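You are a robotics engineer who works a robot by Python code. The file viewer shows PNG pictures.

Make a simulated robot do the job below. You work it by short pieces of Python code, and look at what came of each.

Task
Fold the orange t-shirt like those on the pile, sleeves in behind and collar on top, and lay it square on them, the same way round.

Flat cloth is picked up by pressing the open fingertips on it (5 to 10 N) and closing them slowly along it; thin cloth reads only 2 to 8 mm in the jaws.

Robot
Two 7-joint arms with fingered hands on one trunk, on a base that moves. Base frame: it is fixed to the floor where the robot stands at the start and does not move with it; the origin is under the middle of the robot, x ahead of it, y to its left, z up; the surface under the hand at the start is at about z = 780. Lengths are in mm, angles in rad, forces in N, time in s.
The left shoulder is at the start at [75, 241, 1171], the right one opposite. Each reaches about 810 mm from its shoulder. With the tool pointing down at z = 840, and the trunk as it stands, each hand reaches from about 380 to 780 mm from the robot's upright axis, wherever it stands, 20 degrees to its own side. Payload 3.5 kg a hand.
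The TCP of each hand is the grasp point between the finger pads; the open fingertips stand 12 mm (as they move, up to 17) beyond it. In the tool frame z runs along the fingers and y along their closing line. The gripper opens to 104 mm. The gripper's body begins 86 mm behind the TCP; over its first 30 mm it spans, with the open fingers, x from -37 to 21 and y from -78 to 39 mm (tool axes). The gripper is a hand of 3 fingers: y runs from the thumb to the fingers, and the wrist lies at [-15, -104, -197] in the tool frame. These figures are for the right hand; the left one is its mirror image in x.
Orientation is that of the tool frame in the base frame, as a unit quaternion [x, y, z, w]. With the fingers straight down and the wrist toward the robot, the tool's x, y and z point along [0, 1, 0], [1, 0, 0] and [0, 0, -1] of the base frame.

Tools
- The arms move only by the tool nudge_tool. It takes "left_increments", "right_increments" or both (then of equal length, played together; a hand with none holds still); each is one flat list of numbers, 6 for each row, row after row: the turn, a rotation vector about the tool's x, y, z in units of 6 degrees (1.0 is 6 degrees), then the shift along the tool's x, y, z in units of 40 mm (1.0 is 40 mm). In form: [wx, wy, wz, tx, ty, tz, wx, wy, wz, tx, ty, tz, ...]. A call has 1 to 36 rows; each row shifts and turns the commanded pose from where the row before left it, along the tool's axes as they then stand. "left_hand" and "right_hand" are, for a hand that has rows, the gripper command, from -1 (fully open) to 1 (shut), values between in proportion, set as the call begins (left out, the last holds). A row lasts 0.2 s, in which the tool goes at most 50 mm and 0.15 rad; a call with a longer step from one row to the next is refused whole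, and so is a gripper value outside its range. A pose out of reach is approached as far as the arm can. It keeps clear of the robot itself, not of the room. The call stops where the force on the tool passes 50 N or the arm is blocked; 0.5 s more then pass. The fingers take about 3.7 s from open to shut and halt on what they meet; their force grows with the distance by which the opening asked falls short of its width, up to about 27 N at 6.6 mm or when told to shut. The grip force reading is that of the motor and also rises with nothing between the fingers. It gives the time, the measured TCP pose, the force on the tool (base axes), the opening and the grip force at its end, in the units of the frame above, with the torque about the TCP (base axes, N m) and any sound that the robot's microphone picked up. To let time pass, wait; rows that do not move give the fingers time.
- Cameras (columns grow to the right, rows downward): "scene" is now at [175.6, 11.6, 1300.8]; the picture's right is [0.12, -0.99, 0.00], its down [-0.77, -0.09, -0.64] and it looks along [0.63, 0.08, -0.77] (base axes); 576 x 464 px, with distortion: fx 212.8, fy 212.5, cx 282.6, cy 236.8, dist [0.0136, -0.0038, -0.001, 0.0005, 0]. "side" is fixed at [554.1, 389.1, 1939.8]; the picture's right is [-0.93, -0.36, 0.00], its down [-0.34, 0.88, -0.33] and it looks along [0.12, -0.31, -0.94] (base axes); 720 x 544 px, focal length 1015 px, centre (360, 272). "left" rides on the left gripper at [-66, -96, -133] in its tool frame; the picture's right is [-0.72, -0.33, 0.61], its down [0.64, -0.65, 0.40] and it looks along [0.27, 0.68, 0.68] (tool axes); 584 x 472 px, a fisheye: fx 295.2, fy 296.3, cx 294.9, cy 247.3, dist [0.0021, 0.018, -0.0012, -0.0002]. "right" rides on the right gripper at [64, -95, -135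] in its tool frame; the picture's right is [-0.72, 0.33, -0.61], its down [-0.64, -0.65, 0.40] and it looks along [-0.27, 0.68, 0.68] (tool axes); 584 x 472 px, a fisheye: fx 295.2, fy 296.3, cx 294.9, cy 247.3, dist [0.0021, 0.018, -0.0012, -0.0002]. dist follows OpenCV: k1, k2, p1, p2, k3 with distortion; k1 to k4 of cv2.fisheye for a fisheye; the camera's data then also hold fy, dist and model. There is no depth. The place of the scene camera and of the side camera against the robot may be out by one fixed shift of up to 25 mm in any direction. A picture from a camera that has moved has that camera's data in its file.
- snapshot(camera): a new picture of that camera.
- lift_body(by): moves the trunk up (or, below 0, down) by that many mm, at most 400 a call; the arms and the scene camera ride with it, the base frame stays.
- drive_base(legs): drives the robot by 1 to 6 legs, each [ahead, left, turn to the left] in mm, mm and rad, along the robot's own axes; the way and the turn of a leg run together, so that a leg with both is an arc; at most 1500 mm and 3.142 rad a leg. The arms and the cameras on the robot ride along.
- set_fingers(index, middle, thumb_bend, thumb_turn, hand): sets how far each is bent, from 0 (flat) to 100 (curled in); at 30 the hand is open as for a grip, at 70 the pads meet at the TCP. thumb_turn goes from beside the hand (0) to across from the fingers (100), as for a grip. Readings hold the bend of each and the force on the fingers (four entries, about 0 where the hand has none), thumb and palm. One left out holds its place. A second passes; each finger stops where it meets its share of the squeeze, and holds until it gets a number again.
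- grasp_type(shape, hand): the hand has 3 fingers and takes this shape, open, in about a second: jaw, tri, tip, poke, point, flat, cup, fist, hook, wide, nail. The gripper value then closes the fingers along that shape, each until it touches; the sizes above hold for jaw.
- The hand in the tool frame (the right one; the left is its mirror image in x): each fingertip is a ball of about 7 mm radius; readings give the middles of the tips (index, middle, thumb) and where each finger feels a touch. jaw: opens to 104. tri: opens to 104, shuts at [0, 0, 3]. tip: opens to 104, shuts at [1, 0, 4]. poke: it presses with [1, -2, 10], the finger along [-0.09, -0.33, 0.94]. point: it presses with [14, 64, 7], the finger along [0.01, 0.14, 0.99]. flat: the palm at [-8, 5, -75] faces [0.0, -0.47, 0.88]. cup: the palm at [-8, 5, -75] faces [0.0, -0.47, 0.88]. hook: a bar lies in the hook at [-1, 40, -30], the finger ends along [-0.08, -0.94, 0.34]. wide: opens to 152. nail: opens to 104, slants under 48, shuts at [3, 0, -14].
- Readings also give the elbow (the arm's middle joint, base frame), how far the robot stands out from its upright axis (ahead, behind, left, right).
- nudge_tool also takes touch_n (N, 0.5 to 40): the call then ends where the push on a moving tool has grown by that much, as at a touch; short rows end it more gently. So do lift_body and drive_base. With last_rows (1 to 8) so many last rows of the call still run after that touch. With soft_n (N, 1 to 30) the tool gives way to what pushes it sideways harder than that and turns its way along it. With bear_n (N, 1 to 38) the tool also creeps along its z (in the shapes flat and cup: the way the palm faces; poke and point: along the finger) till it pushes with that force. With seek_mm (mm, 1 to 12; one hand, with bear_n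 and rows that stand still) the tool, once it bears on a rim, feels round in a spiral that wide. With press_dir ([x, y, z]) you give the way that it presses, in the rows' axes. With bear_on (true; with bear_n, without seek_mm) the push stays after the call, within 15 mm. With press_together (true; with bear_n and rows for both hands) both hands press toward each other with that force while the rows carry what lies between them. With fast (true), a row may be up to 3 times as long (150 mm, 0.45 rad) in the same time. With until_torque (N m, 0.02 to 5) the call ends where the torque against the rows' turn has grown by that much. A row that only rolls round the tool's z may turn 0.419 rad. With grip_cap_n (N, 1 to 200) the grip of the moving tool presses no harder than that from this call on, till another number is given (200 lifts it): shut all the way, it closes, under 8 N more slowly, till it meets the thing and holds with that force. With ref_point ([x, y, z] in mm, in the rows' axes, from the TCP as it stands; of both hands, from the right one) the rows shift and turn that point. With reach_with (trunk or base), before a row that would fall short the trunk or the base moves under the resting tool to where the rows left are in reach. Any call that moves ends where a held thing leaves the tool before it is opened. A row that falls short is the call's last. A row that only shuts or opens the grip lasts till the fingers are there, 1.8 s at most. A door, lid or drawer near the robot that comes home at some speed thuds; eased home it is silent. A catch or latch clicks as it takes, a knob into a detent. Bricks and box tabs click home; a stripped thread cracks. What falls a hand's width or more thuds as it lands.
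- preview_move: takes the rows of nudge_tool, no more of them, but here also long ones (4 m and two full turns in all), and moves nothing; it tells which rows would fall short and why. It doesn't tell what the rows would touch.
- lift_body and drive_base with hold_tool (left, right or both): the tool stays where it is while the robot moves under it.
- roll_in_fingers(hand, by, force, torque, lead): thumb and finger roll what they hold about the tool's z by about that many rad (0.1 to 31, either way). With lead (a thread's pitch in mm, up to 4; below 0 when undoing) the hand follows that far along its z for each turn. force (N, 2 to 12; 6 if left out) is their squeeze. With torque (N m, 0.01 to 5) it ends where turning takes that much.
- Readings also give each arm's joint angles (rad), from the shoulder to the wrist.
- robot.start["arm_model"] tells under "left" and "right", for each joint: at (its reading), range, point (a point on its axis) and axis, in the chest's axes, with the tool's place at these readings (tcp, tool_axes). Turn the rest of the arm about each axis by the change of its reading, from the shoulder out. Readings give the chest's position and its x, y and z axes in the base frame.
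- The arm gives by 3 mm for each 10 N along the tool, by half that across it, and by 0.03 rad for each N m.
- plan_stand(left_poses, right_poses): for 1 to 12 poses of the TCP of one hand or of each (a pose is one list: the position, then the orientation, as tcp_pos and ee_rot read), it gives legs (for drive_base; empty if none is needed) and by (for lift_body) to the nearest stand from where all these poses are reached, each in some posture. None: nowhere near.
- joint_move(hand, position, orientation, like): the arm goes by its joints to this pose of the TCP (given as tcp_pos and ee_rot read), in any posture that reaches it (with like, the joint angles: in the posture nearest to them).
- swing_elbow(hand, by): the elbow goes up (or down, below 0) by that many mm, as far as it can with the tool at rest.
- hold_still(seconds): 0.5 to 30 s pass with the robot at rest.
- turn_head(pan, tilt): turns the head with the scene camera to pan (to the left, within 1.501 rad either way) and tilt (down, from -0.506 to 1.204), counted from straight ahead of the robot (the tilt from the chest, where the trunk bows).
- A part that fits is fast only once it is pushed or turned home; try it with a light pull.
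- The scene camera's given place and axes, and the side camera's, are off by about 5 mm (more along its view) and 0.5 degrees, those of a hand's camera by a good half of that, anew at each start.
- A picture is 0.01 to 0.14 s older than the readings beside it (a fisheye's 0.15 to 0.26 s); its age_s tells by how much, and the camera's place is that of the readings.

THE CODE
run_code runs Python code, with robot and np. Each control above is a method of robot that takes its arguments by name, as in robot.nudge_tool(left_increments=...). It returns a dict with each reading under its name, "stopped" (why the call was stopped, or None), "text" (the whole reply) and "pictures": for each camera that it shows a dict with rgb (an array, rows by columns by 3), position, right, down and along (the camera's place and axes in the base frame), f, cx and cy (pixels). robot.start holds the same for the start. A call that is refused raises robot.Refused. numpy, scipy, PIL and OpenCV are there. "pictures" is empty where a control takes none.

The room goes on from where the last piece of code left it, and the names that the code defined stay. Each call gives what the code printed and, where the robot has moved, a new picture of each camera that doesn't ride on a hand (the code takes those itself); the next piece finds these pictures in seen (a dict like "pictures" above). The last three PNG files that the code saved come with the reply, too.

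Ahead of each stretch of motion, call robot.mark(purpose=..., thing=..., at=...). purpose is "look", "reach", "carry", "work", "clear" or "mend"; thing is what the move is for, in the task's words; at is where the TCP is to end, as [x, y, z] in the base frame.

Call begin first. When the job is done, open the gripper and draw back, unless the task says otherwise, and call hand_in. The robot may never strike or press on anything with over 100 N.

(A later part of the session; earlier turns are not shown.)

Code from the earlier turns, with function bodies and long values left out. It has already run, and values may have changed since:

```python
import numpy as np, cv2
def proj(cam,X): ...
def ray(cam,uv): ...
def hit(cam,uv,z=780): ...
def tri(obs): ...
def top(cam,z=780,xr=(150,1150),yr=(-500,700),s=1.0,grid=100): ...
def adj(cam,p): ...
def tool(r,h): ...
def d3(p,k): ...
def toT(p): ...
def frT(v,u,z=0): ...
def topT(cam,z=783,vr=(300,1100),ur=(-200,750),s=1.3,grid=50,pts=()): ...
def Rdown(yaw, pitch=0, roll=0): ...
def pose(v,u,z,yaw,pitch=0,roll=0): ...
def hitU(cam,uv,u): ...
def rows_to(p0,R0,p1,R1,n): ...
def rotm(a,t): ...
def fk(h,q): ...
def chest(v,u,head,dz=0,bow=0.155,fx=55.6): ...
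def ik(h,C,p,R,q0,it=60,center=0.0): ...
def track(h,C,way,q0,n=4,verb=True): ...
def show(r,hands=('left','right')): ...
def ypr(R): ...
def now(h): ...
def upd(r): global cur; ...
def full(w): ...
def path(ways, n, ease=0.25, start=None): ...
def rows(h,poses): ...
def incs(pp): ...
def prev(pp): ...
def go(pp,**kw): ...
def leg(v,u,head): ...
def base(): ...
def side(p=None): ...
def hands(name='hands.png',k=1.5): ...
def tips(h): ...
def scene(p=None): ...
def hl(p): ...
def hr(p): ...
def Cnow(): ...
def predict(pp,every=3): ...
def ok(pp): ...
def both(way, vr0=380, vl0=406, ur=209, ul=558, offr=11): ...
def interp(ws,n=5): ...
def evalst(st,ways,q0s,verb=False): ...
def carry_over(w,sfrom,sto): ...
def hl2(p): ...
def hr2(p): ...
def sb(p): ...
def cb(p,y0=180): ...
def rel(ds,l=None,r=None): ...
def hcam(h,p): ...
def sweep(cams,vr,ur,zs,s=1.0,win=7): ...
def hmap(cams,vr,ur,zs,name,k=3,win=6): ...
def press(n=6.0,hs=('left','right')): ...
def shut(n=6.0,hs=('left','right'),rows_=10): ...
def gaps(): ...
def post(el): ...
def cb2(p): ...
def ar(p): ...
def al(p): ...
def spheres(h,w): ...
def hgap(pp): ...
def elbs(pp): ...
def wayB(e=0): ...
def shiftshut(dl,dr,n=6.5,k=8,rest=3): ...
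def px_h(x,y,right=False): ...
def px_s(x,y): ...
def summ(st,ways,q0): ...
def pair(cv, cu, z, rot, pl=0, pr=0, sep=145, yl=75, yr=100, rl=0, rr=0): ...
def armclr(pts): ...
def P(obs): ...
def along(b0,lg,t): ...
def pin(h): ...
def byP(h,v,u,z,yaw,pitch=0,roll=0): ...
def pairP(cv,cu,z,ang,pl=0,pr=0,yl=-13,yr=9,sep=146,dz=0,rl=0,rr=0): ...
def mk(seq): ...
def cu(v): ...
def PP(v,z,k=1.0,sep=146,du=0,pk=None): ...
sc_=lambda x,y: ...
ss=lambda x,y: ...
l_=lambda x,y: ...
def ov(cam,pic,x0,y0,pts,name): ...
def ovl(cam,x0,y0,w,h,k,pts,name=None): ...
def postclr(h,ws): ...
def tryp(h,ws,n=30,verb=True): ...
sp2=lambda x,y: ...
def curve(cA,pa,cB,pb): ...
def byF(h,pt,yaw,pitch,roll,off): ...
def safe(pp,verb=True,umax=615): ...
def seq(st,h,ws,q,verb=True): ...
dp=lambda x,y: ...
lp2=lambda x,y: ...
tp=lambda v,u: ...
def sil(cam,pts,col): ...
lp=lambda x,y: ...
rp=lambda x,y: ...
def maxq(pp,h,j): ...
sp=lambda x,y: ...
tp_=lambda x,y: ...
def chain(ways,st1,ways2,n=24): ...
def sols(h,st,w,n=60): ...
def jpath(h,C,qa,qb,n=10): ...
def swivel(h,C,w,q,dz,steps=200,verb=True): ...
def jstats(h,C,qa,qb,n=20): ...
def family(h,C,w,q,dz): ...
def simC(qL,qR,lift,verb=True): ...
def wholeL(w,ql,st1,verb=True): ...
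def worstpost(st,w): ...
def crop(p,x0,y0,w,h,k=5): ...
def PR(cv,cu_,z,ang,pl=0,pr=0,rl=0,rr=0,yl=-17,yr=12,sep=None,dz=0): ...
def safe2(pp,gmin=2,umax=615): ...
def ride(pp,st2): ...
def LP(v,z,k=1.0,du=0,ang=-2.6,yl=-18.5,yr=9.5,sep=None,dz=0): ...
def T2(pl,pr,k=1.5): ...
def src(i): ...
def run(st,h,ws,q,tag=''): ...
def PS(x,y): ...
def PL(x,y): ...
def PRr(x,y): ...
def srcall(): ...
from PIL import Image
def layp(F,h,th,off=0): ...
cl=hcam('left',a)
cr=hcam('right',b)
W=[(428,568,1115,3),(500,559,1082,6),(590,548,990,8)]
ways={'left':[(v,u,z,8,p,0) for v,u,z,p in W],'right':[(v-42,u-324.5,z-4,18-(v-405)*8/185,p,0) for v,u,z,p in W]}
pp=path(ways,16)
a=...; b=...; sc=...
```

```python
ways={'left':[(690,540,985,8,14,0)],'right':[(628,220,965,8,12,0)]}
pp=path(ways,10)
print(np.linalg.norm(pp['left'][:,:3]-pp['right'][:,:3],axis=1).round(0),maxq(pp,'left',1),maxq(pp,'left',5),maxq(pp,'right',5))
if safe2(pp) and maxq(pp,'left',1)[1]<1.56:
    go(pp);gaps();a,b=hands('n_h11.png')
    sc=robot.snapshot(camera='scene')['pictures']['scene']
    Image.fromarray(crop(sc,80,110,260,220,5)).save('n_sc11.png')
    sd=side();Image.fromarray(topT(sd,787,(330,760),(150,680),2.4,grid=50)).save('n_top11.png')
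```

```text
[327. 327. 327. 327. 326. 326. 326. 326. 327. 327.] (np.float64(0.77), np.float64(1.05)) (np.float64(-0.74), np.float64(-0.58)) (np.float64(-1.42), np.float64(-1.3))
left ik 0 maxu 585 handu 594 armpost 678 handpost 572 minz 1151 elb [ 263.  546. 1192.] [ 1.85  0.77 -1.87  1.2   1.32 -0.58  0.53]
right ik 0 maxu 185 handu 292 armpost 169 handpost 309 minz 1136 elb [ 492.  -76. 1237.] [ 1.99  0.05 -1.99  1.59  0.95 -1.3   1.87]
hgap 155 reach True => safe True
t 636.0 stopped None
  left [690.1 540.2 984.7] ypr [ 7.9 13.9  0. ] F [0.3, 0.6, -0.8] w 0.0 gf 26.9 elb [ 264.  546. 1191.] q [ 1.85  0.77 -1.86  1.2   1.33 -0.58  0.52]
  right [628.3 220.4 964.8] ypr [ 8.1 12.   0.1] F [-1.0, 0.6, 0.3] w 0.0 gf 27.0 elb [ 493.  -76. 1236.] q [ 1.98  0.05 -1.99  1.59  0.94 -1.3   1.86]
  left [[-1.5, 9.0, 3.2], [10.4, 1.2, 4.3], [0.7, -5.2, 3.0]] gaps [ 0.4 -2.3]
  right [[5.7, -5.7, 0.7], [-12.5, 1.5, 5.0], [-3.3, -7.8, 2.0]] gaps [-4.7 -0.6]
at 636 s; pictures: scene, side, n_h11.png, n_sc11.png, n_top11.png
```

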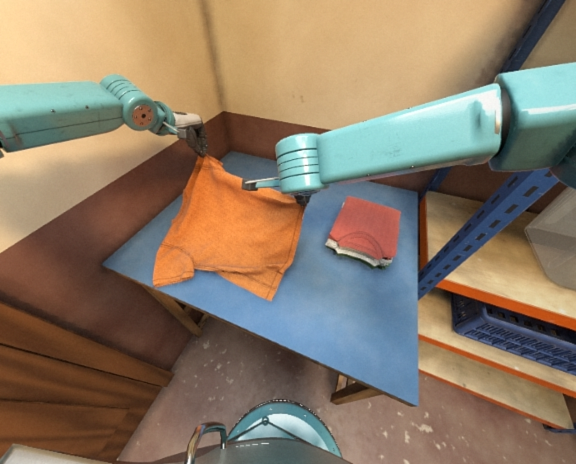

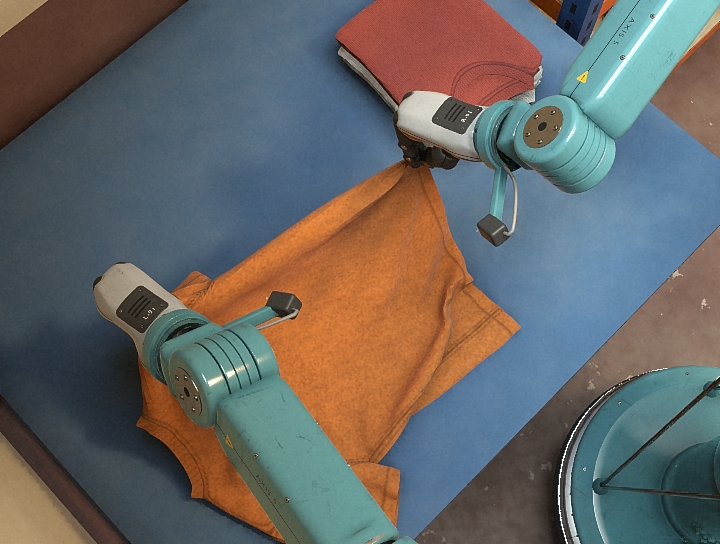

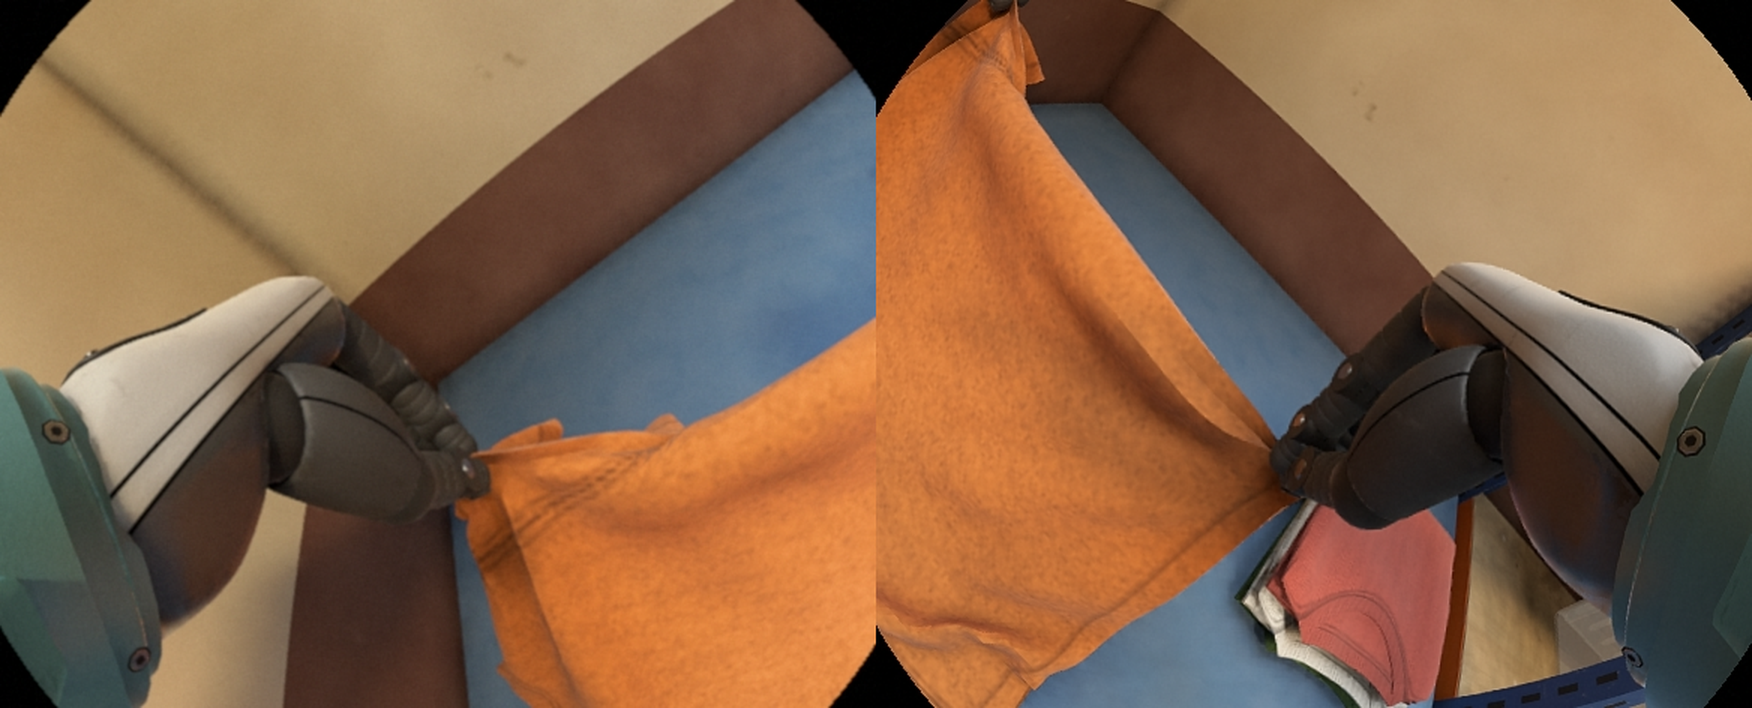

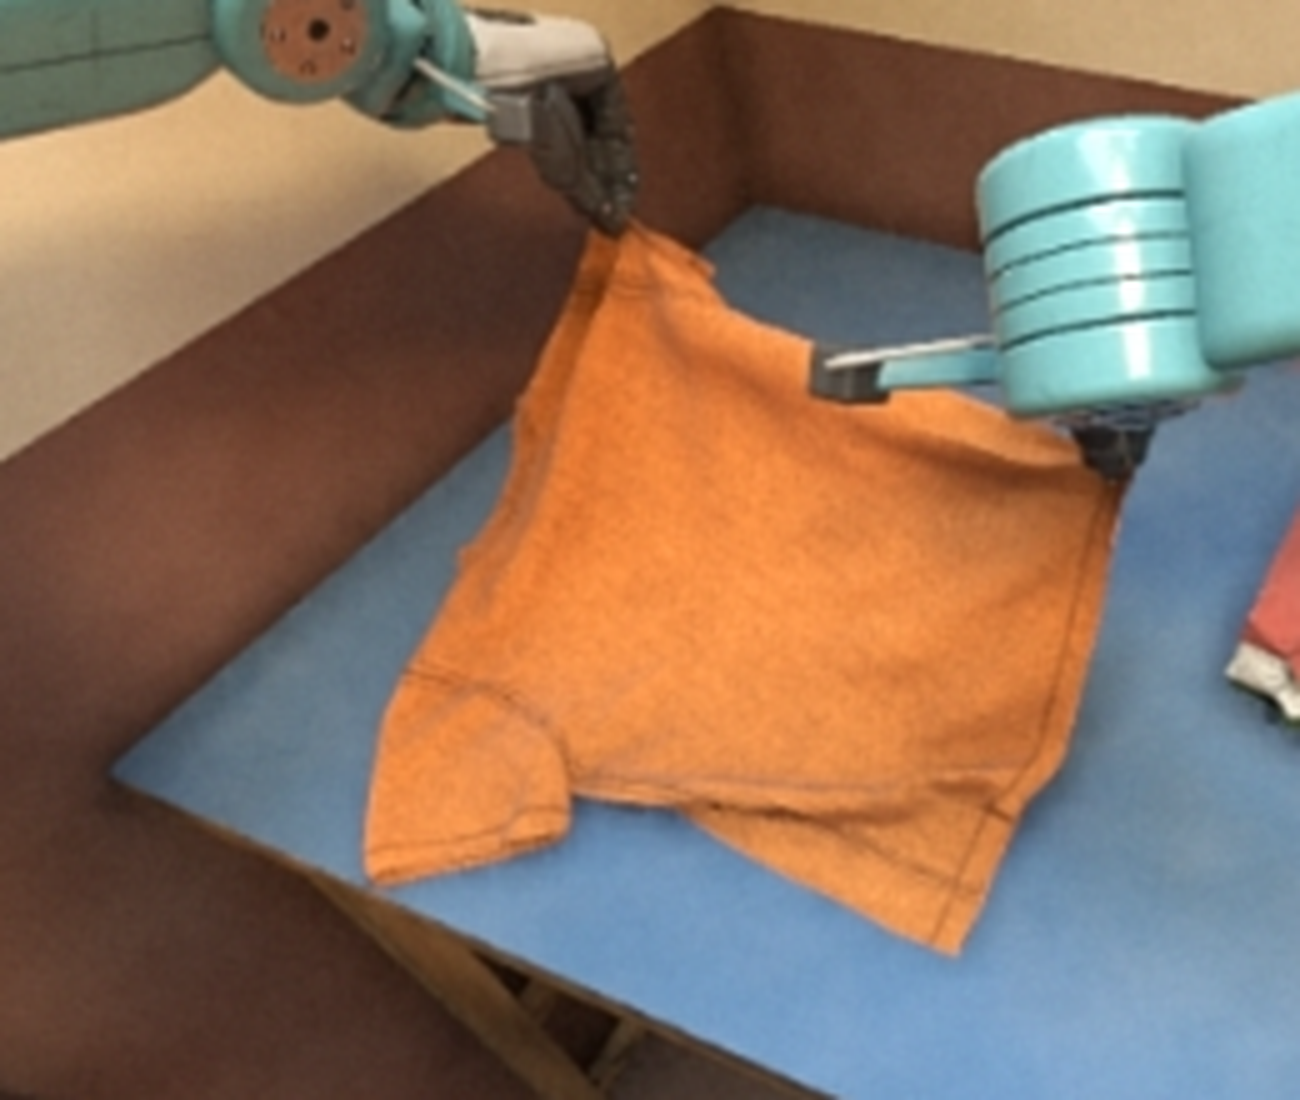

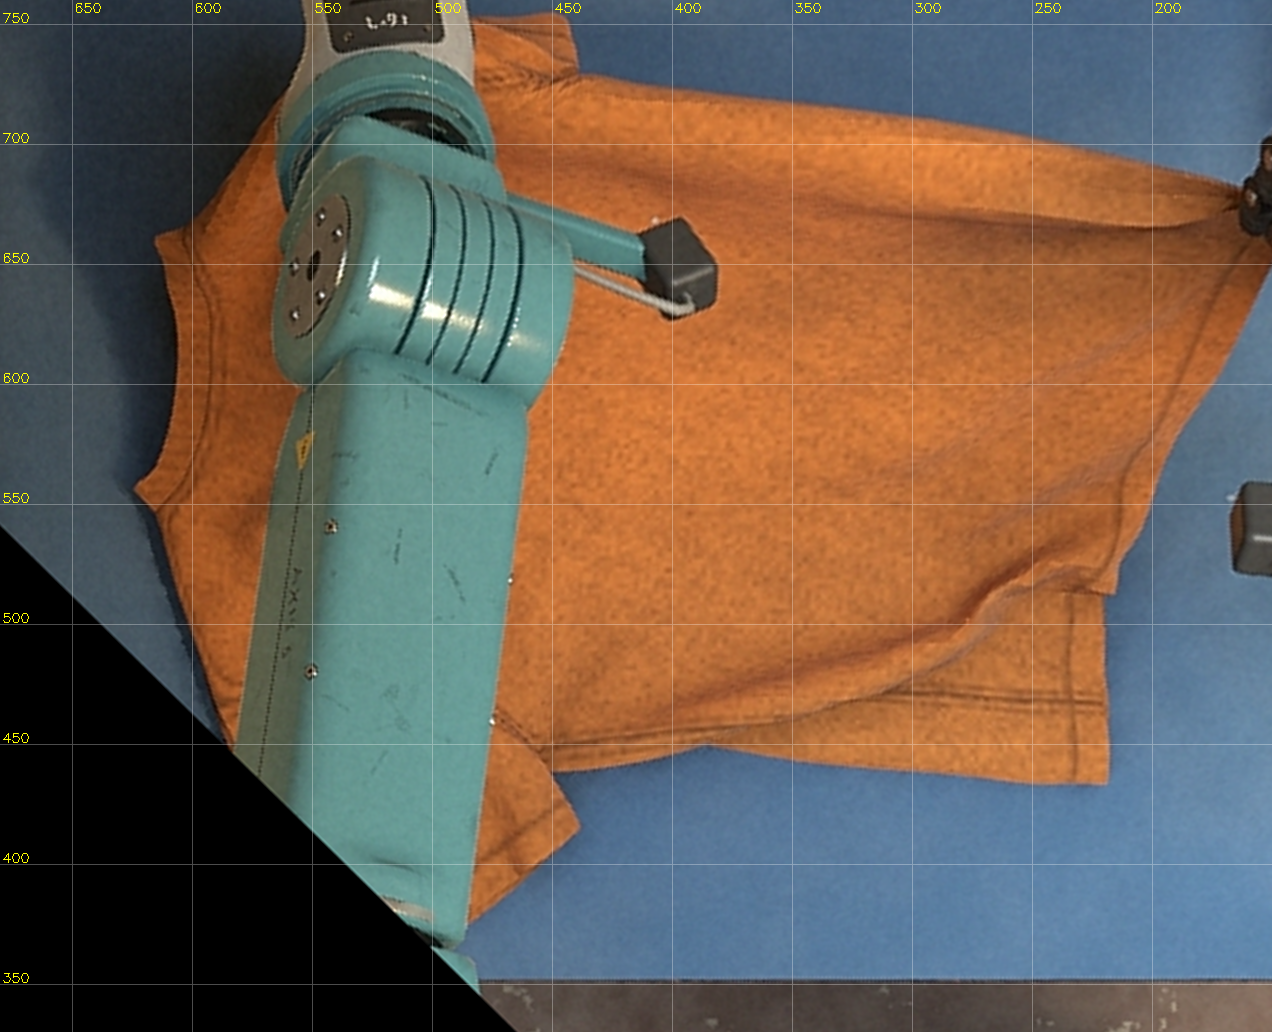

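```python
ways={'left':[(698,536,930,8,14,0),(699,532,880,8,14,0)],'right':[(660,214,895,8,12,0),(684,209,835,8,14,0)]}
pp=path(ways,10)
print(np.linalg.norm(pp['left'][:,:3]-pp['right'][:,:3],axis=1).round(0),maxq(pp,'left',1),maxq(pp,'left',5),maxq(pp,'right',5))
if safe2(pp) and maxq(pp,'left',1)[1]<1.56:
    go(pp);gaps();a,b=hands('n_h12.png')
    sc=robot.snapshot(camera='scene')['pictures']['scene']
    Image.fromarray(crop(sc,110,140,220,180,6)).save('n_sc12.png')
    sd=side();Image.fromarray(topT(sd,787,(330,780),(150,680),2.4,grid=50)).save('n_top12.png')
```

```text
[326. 326. 326. 326. 326. 326. 326. 326. 326. 326.] (np.float64(0.68), np.float64(0.77)) (np.float64(-0.57), np.float64(-0.39)) (np.float64(-1.29), np.float64(-1.08))
left ik 0 maxu 545 handu 584 armpost 669 handpost 563 minz 1046 elb [ 286.  527. 1141.] [ 1.64  0.68 -1.9   1.06  1.17 -0.39  0.66]
right ik 0 maxu 185 handu 292 armpost 166 handpost 278 minz 1001 elb [ 494.  -62. 1147.] [ 1.7  -0.01 -2.16  1.28  0.69 -1.08  1.93]
hgap 150 reach True => safe True
t 638.9 stopped None
  left [698.9 532.1 880.2] ypr [ 7.9 13.9  0. ] F [0.3, 0.4, 0.0] w 0.0 gf 26.8 elb [ 287.  527. 1142.] q [ 1.65  0.67 -1.9   1.06  1.18 -0.39  0.65]
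  right [684.3 208.6 835.4] ypr [ 8.  14.1 -0.1] F [-0.2, 0.7, 0.5] w 0.0 gf 27.1 elb [ 496.  -73. 1128.] q [ 1.63  0.04 -2.04  1.28  0.61 -1.13  1.85]
  left [[-1.5, 9.0, 3.2], [10.4, 1.2, 4.3], [0.7, -5.2, 3.0]] gaps [ 0.4 -2.3]
  right [[5.7, -5.7, 0.7], [-13.0, 2.1, 4.8], [-3.3, -7.8, 2.0]] gaps [-4.7  0.1]
at 639 s; pictures: scene, side, n_h12.png, n_sc12.png, n_top12.png
```

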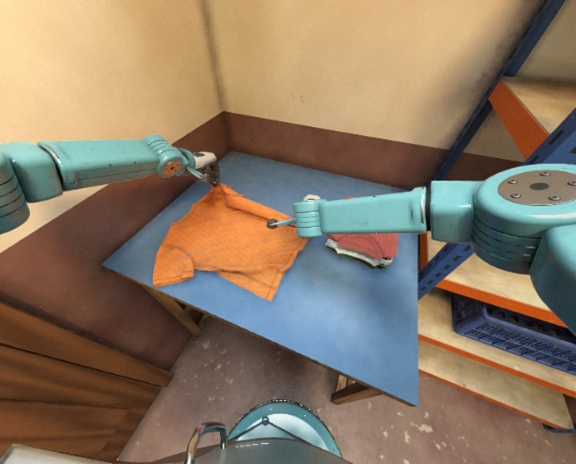

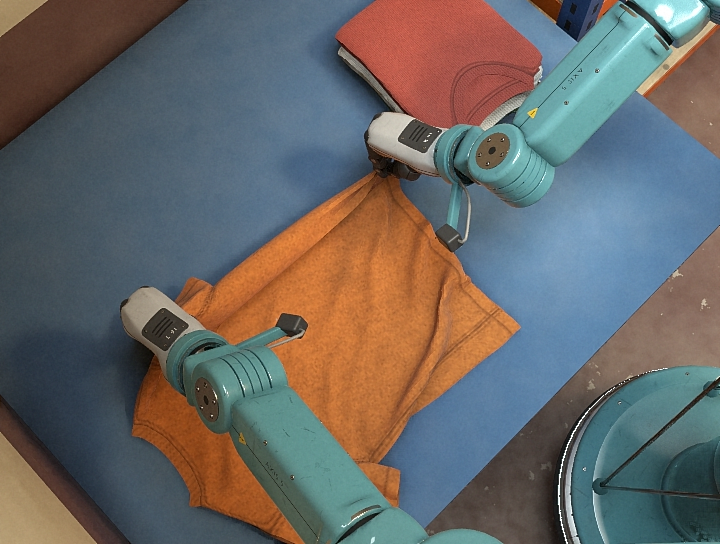

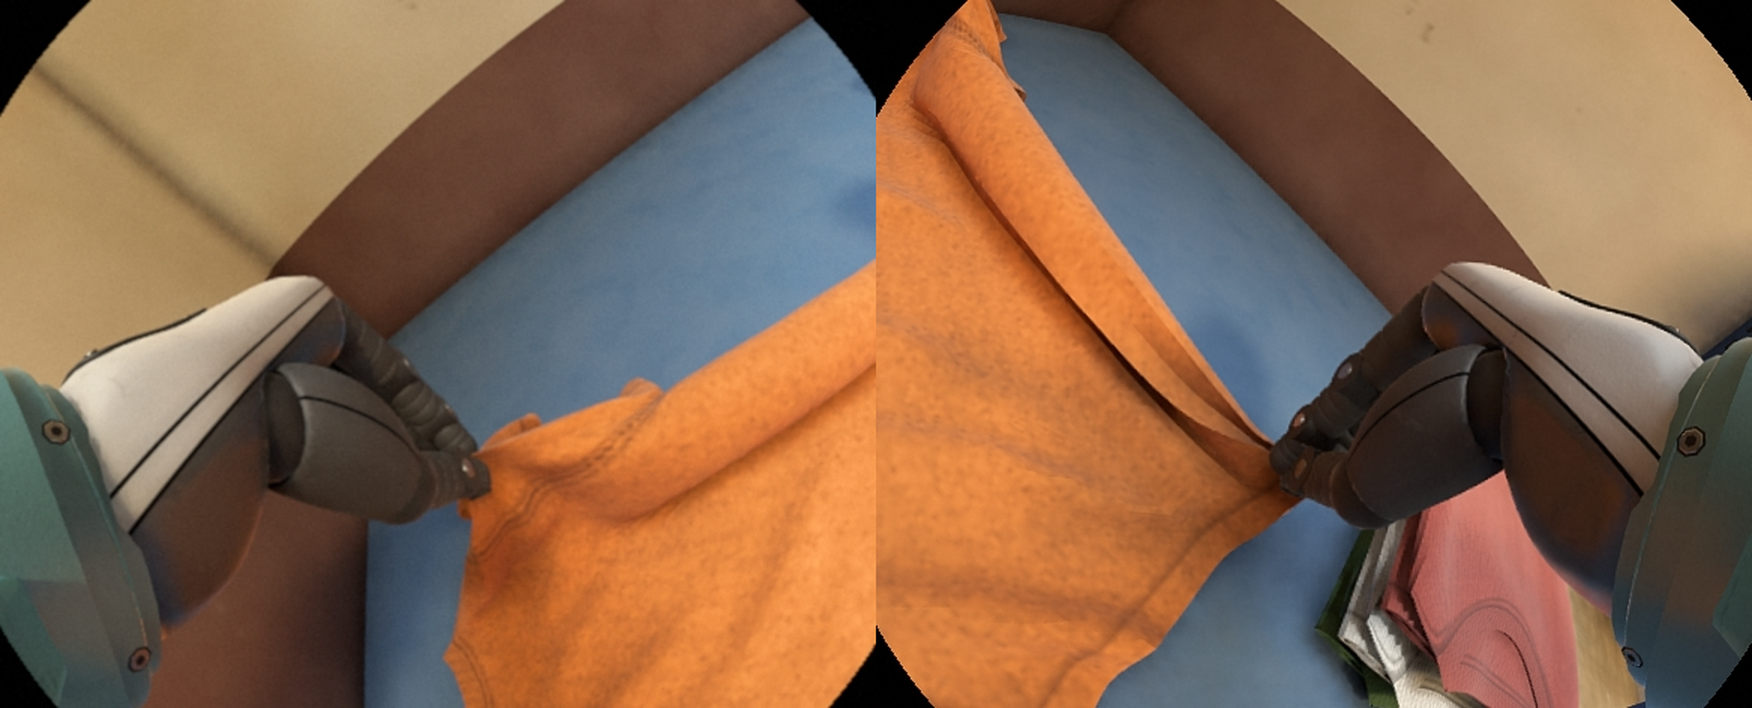

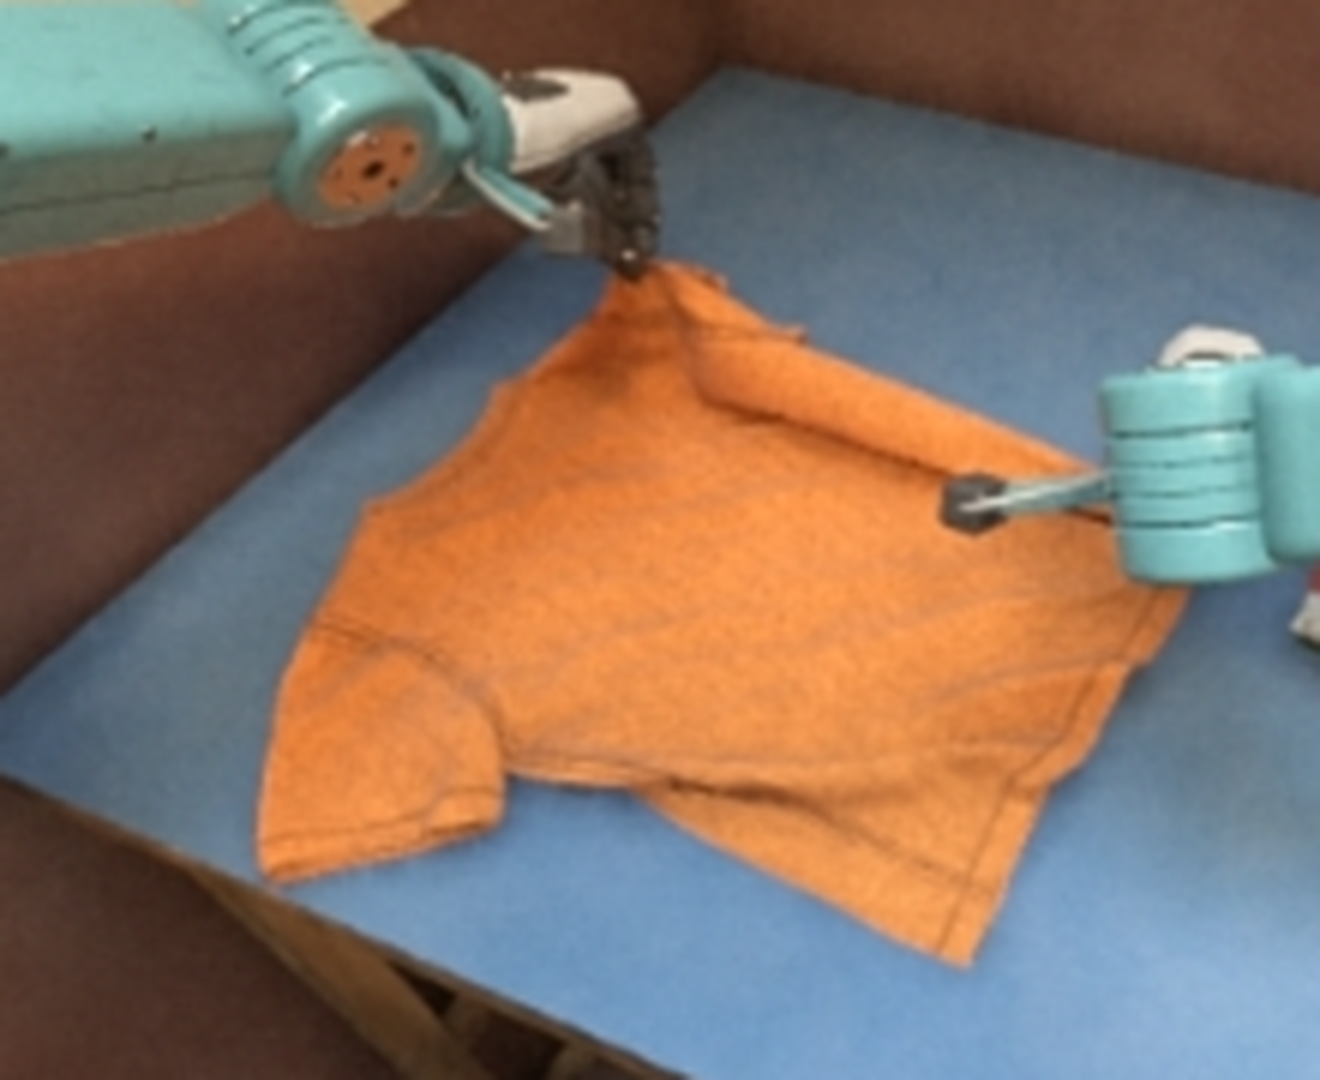

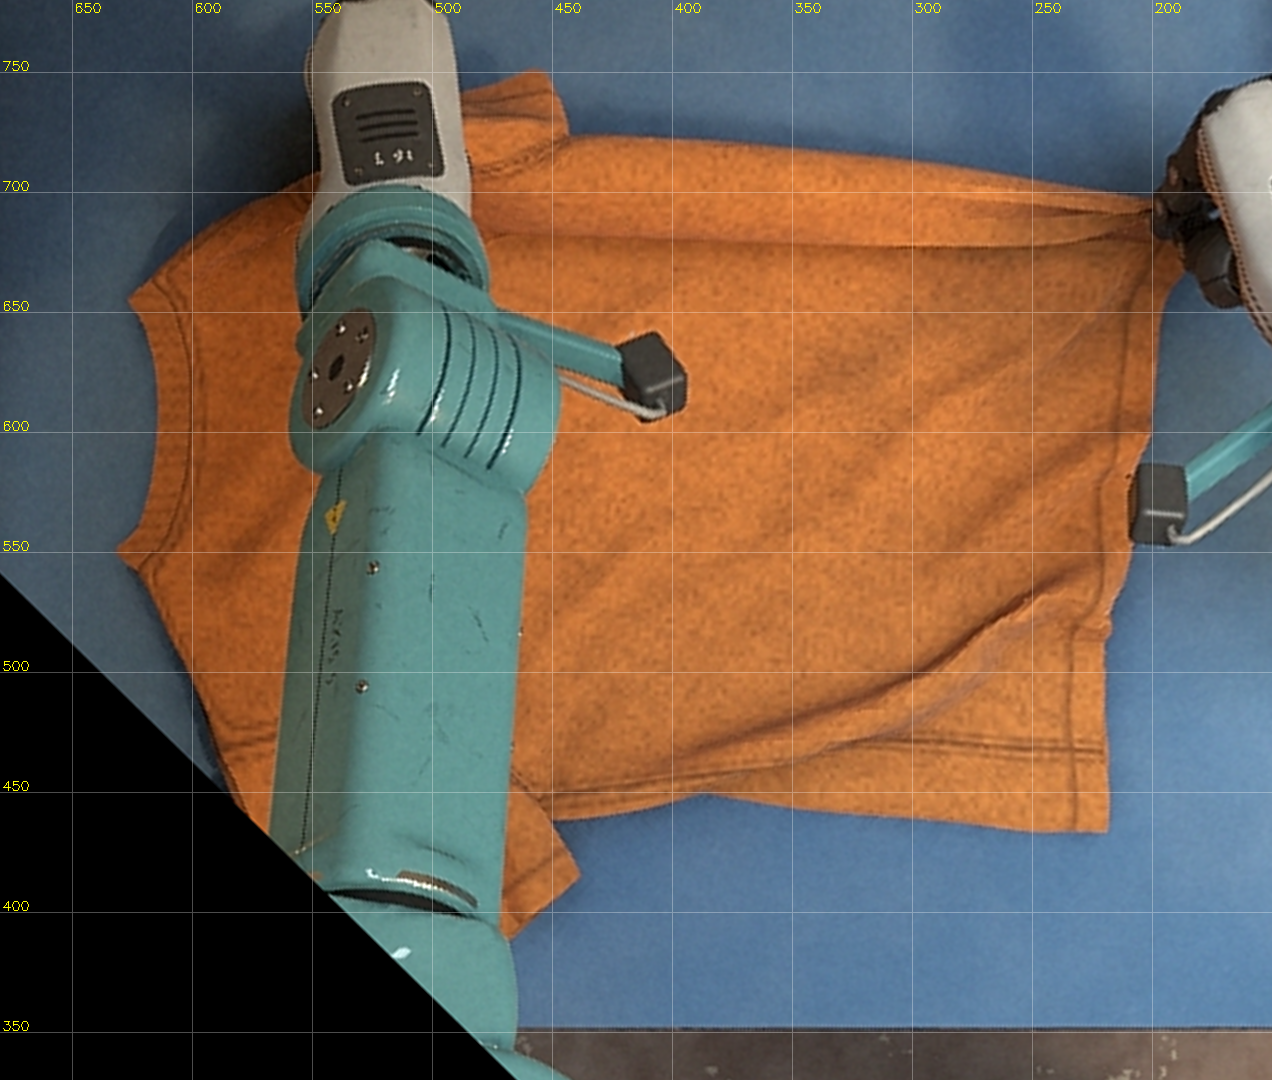

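```python
ways={'left':[(660,535,880,8,16,0),(625,537,858,8,18,0),(604,538,830,8,18,0)],'right':[(660,208,842,8,16,0),(638,209,834,8,18,0),(624,210,820,8,18,0)]}
pp=path(ways,11)
print(np.linalg.norm(pp['left'][:,:3]-pp['right'][:,:3],axis=1).round(0),maxq(pp,'left',1),maxq(pp,'left',5),maxq(pp,'right',5))
if safe2(pp) and maxq(pp,'left',1)[1]<1.56:
    robot.mark(purpose='work',thing='orange t-shirt',at=[float(x) for x in frT(598,538,805)])
    go(pp);gaps();a,b=hands('n_h13.png')
    sc=robot.snapshot(camera='scene')['pictures']['scene']
    Image.fromarray(crop(sc,110,140,220,180,6)).save('n_sc13.png')
    sd=side();Image.fromarray(topT(sd,790,(330,780),(150,680),2.4,grid=50)).save('n_top13.png')
```

```text
[327. 328. 328. 329. 330. 329. 329. 329. 329. 329. 329.] (np.float64(0.69), np.float64(1.0)) (np.float64(-0.43), np.float64(-0.39)) (np.float64(-1.34), np.float64(-1.15))
left ik 0 maxu 576 handu 581 armpost 670 handpost 564 minz 985 elb [ 193.  576. 1103.] [ 1.37  1.   -1.68  1.5   0.4  -0.42  1.21]
right ik 0 maxu 173 handu 280 armpost 164 handpost 279 minz 975 elb [ 492.  -67. 1117.] [ 1.59  0.01 -2.09  1.48  0.47 -1.34  2.05]
hgap 148 reach True => safe True
t 641.8 stopped None
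  left [603.4 538.2 829.9] ypr [ 8.4 18.1 -0. ] F [1.2, 0.2, 0.3] w 0.0 gf 26.8 elb [ 191.  576. 1100.] q [ 1.35  1.   -1.65  1.51  0.4  -0.44  1.2 ]
  right [623.8 210.2 819.8] ypr [ 8.1 18.1 -0.1] F [-0.4, 1.0, 1.1] w 0.0 gf 27.1 elb [ 492.  -73. 1105.] q [ 1.55  0.04 -2.03  1.48  0.43 -1.37  2.  ]
  left [[-1.5, 9.0, 3.2], [10.4, 1.2, 4.3], [0.7, -5.2, 3.0]] gaps [ 0.4 -2.3]
  right [[5.7, -5.7, 0.7], [-13.0, 2.1, 4.8], [-3.3, -7.8, 2.0]] gaps [-4.7  0.1]
at 642 s; pictures: scene, side, n_h13.png, n_sc13.png, n_top13.png
```

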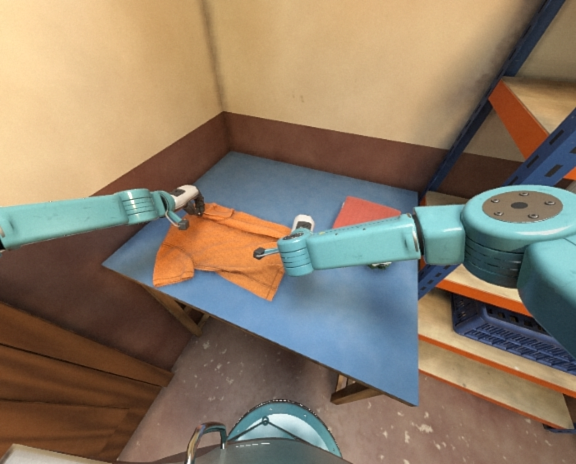

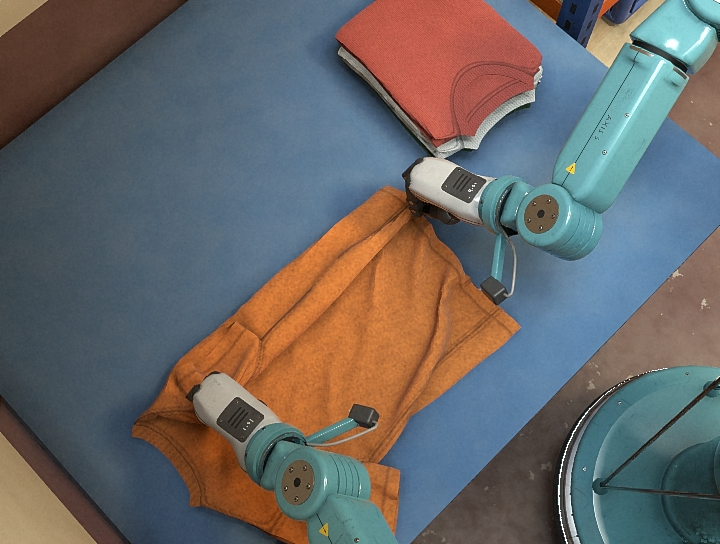

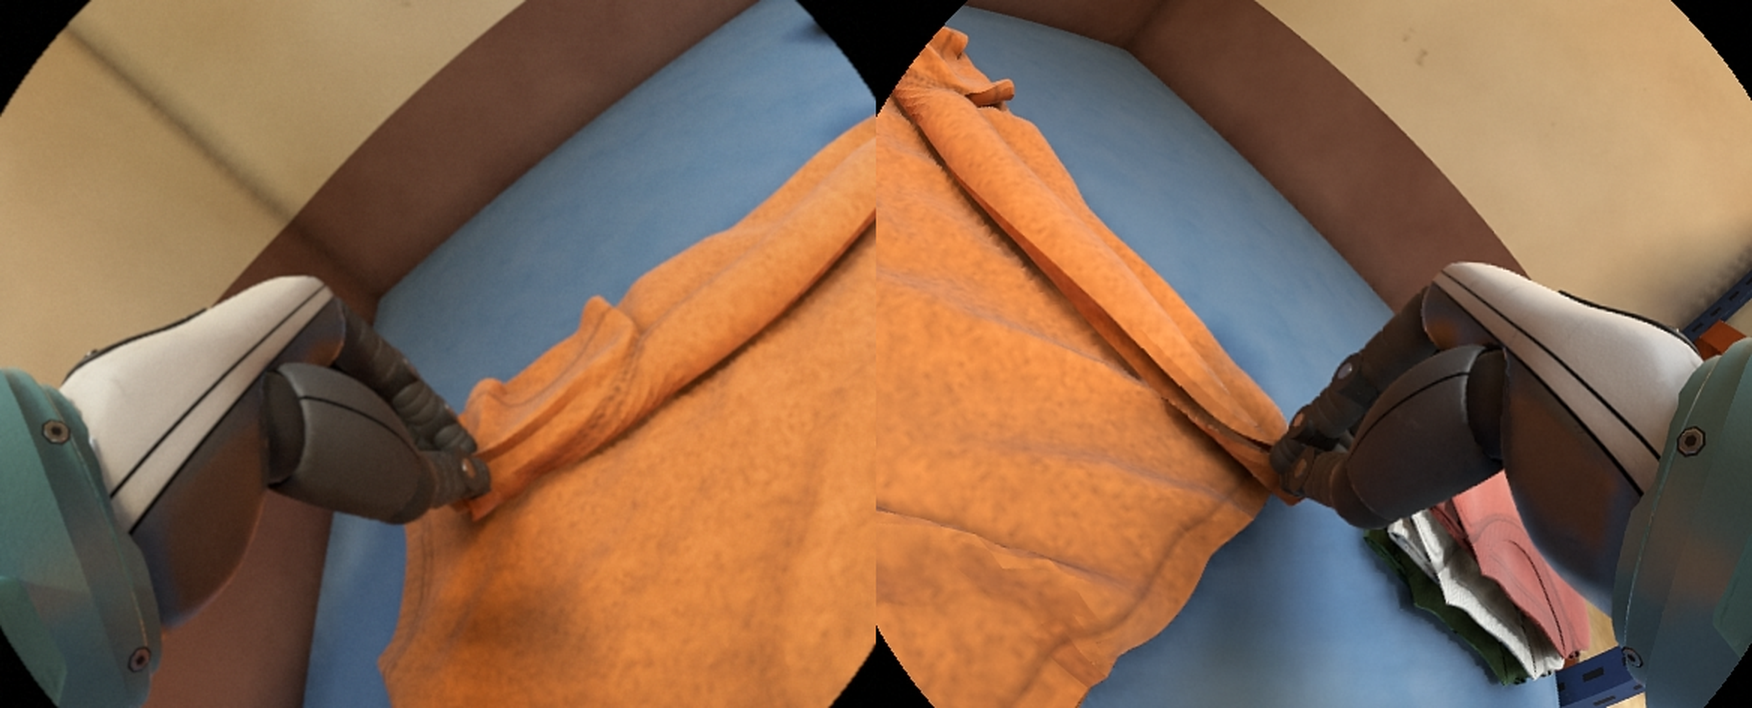

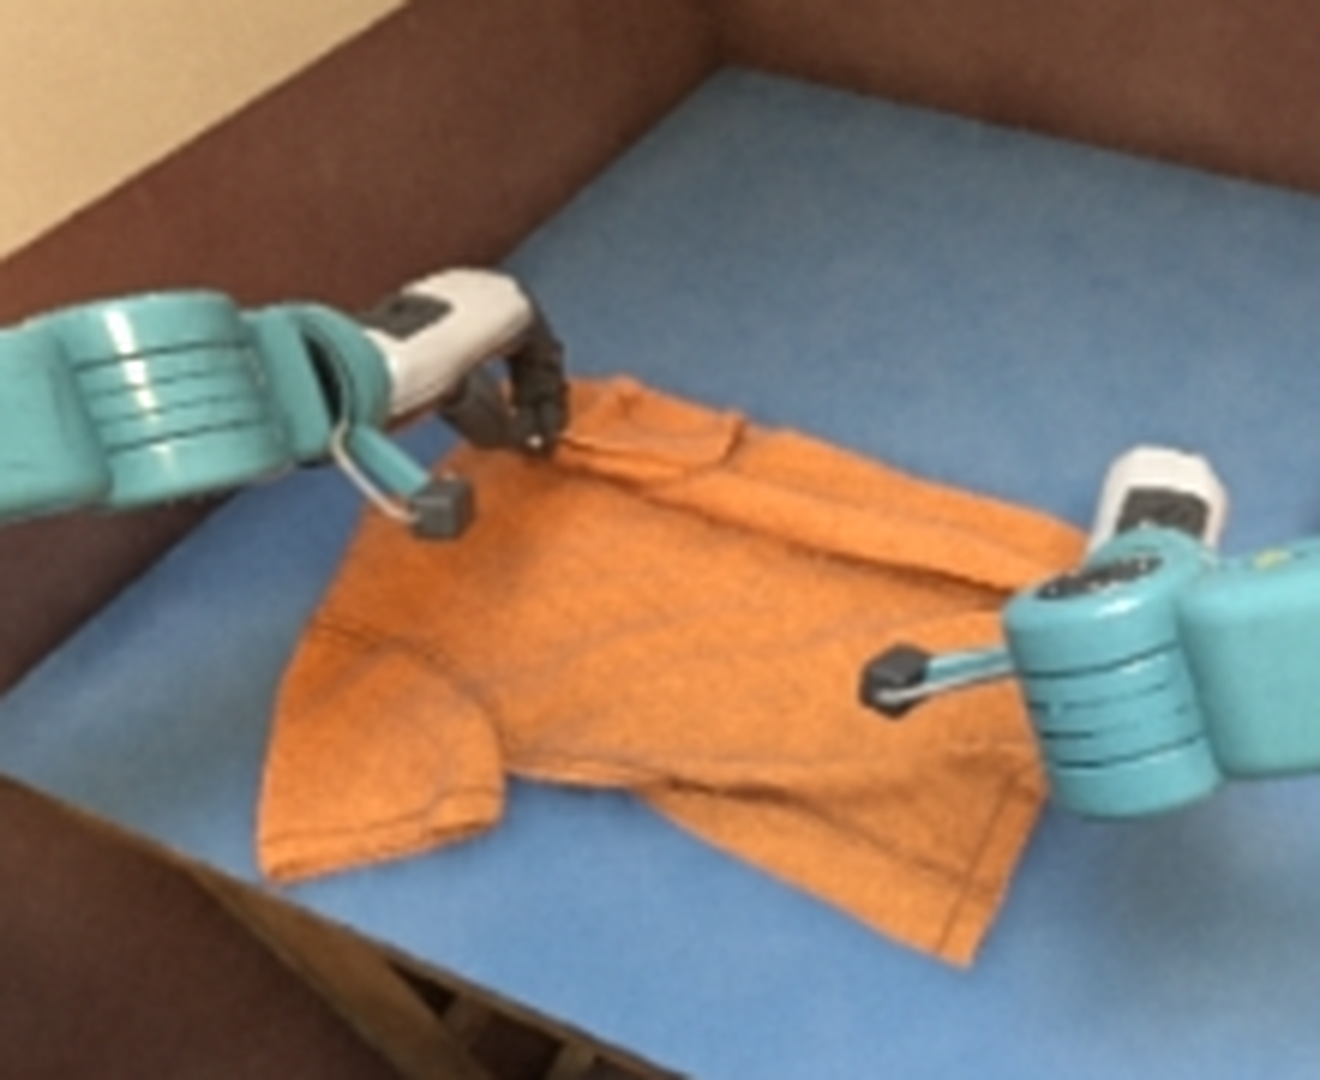

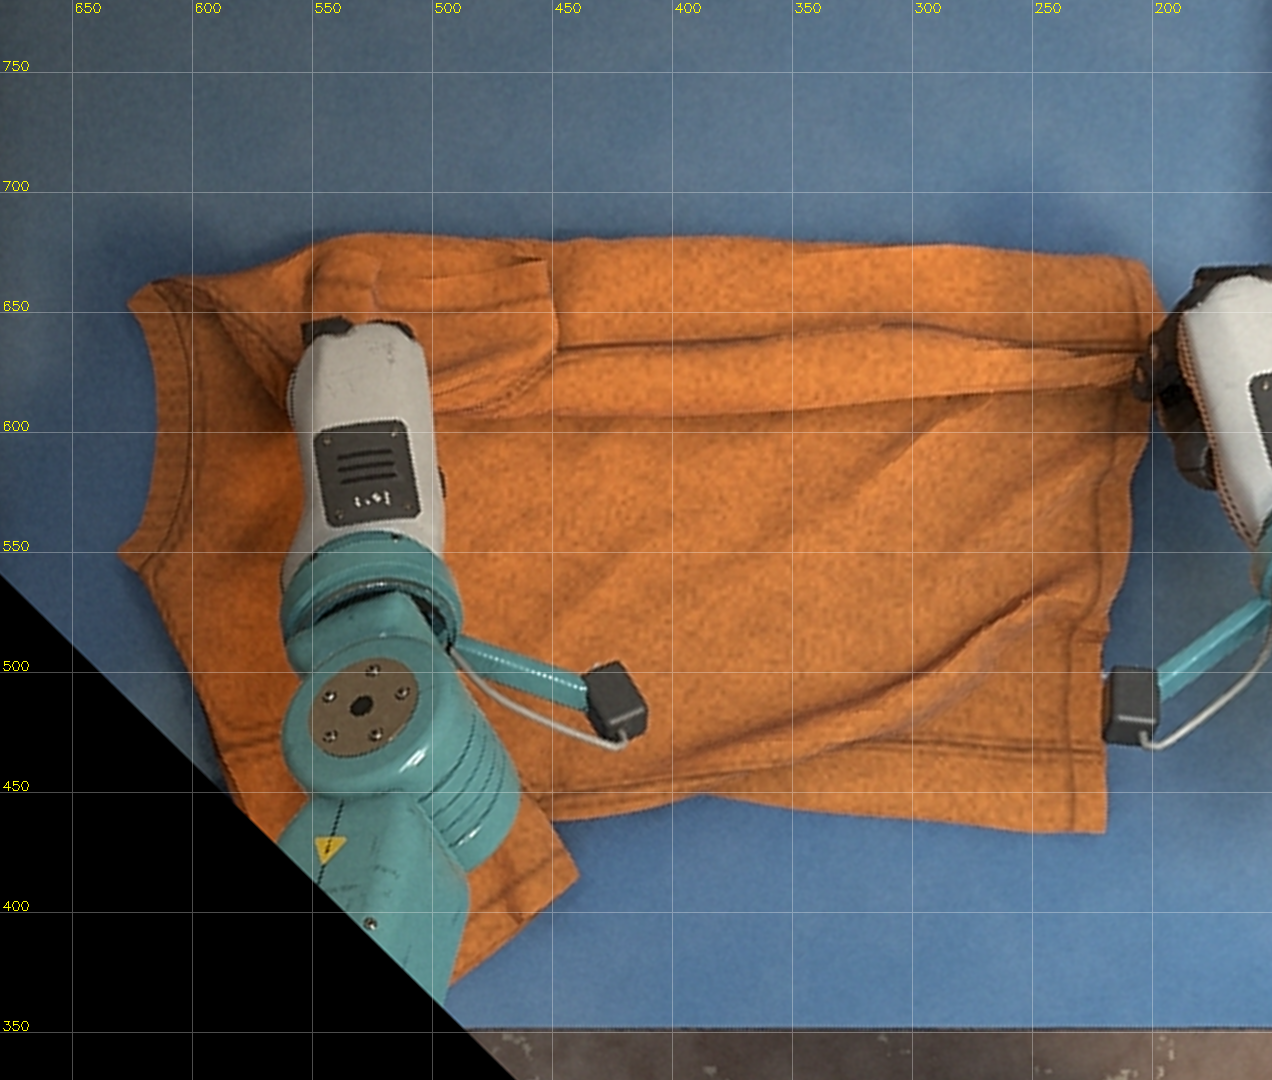

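```python
ways={'left':[(600,541,806,8,10,0)],'right':[(617,213,804,8,10,0)]}
pp=path(ways,5)
print(maxq(pp,'left',1),maxq(pp,'left',5),maxq(pp,'right',5))
if safe2(pp) and maxq(pp,'left',1)[1]<1.56:
    go(pp);gaps();a,b=hands('n_h14.png')
    sd=side();Image.fromarray(topT(sd,790,(500,730),(400,660),5,grid=20)).save('n_top14.png')
```

```text
(np.float64(0.93), np.float64(1.0)) (np.float64(-0.43), np.float64(-0.41)) (np.float64(-1.36), np.float64(-1.28))
left ik 0 maxu 575 handu 587 armpost 697 handpost 589 minz 982 elb [ 217.  568. 1114.] [ 1.48  0.93 -1.84  1.39  0.74 -0.41  0.99]
right ik 0 maxu 179 handu 286 armpost 171 handpost 303 minz 976 elb [ 491.  -73. 1102.] [ 1.54  0.04 -1.98  1.42  0.56 -1.28  1.9 ]
hgap 147 reach True => safe True
t 643.5 stopped None
  left [600.1 541.  806.3] ypr [ 7.8 10.2  0.1] F [0.6, 0.2, 0.3] w 0.0 gf 27.0 elb [ 219.  568. 1118.] q [ 1.51  0.92 -1.88  1.39  0.72 -0.39  1.03]
  right [617.  213.3 804.6] ypr [ 8.   9.8 -0. ] F [0.0, 0.3, 0.0] w 0.0 gf 26.6 elb [ 491.  -73. 1101.] q [ 1.53  0.04 -1.97  1.42  0.56 -1.28  1.89]
  left [[-1.5, 9.0, 3.2], [10.4, 1.2, 4.3], [0.7, -5.2, 3.0]] gaps [ 0.4 -2.3]
  right [[5.7, -5.7, 0.7], [-13.0, 2.1, 4.8], [-3.3, -7.8, 2.0]] gaps [-4.7  0.1]
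at 644 s; pictures: scene, side, n_h14.png, n_top14.png
```

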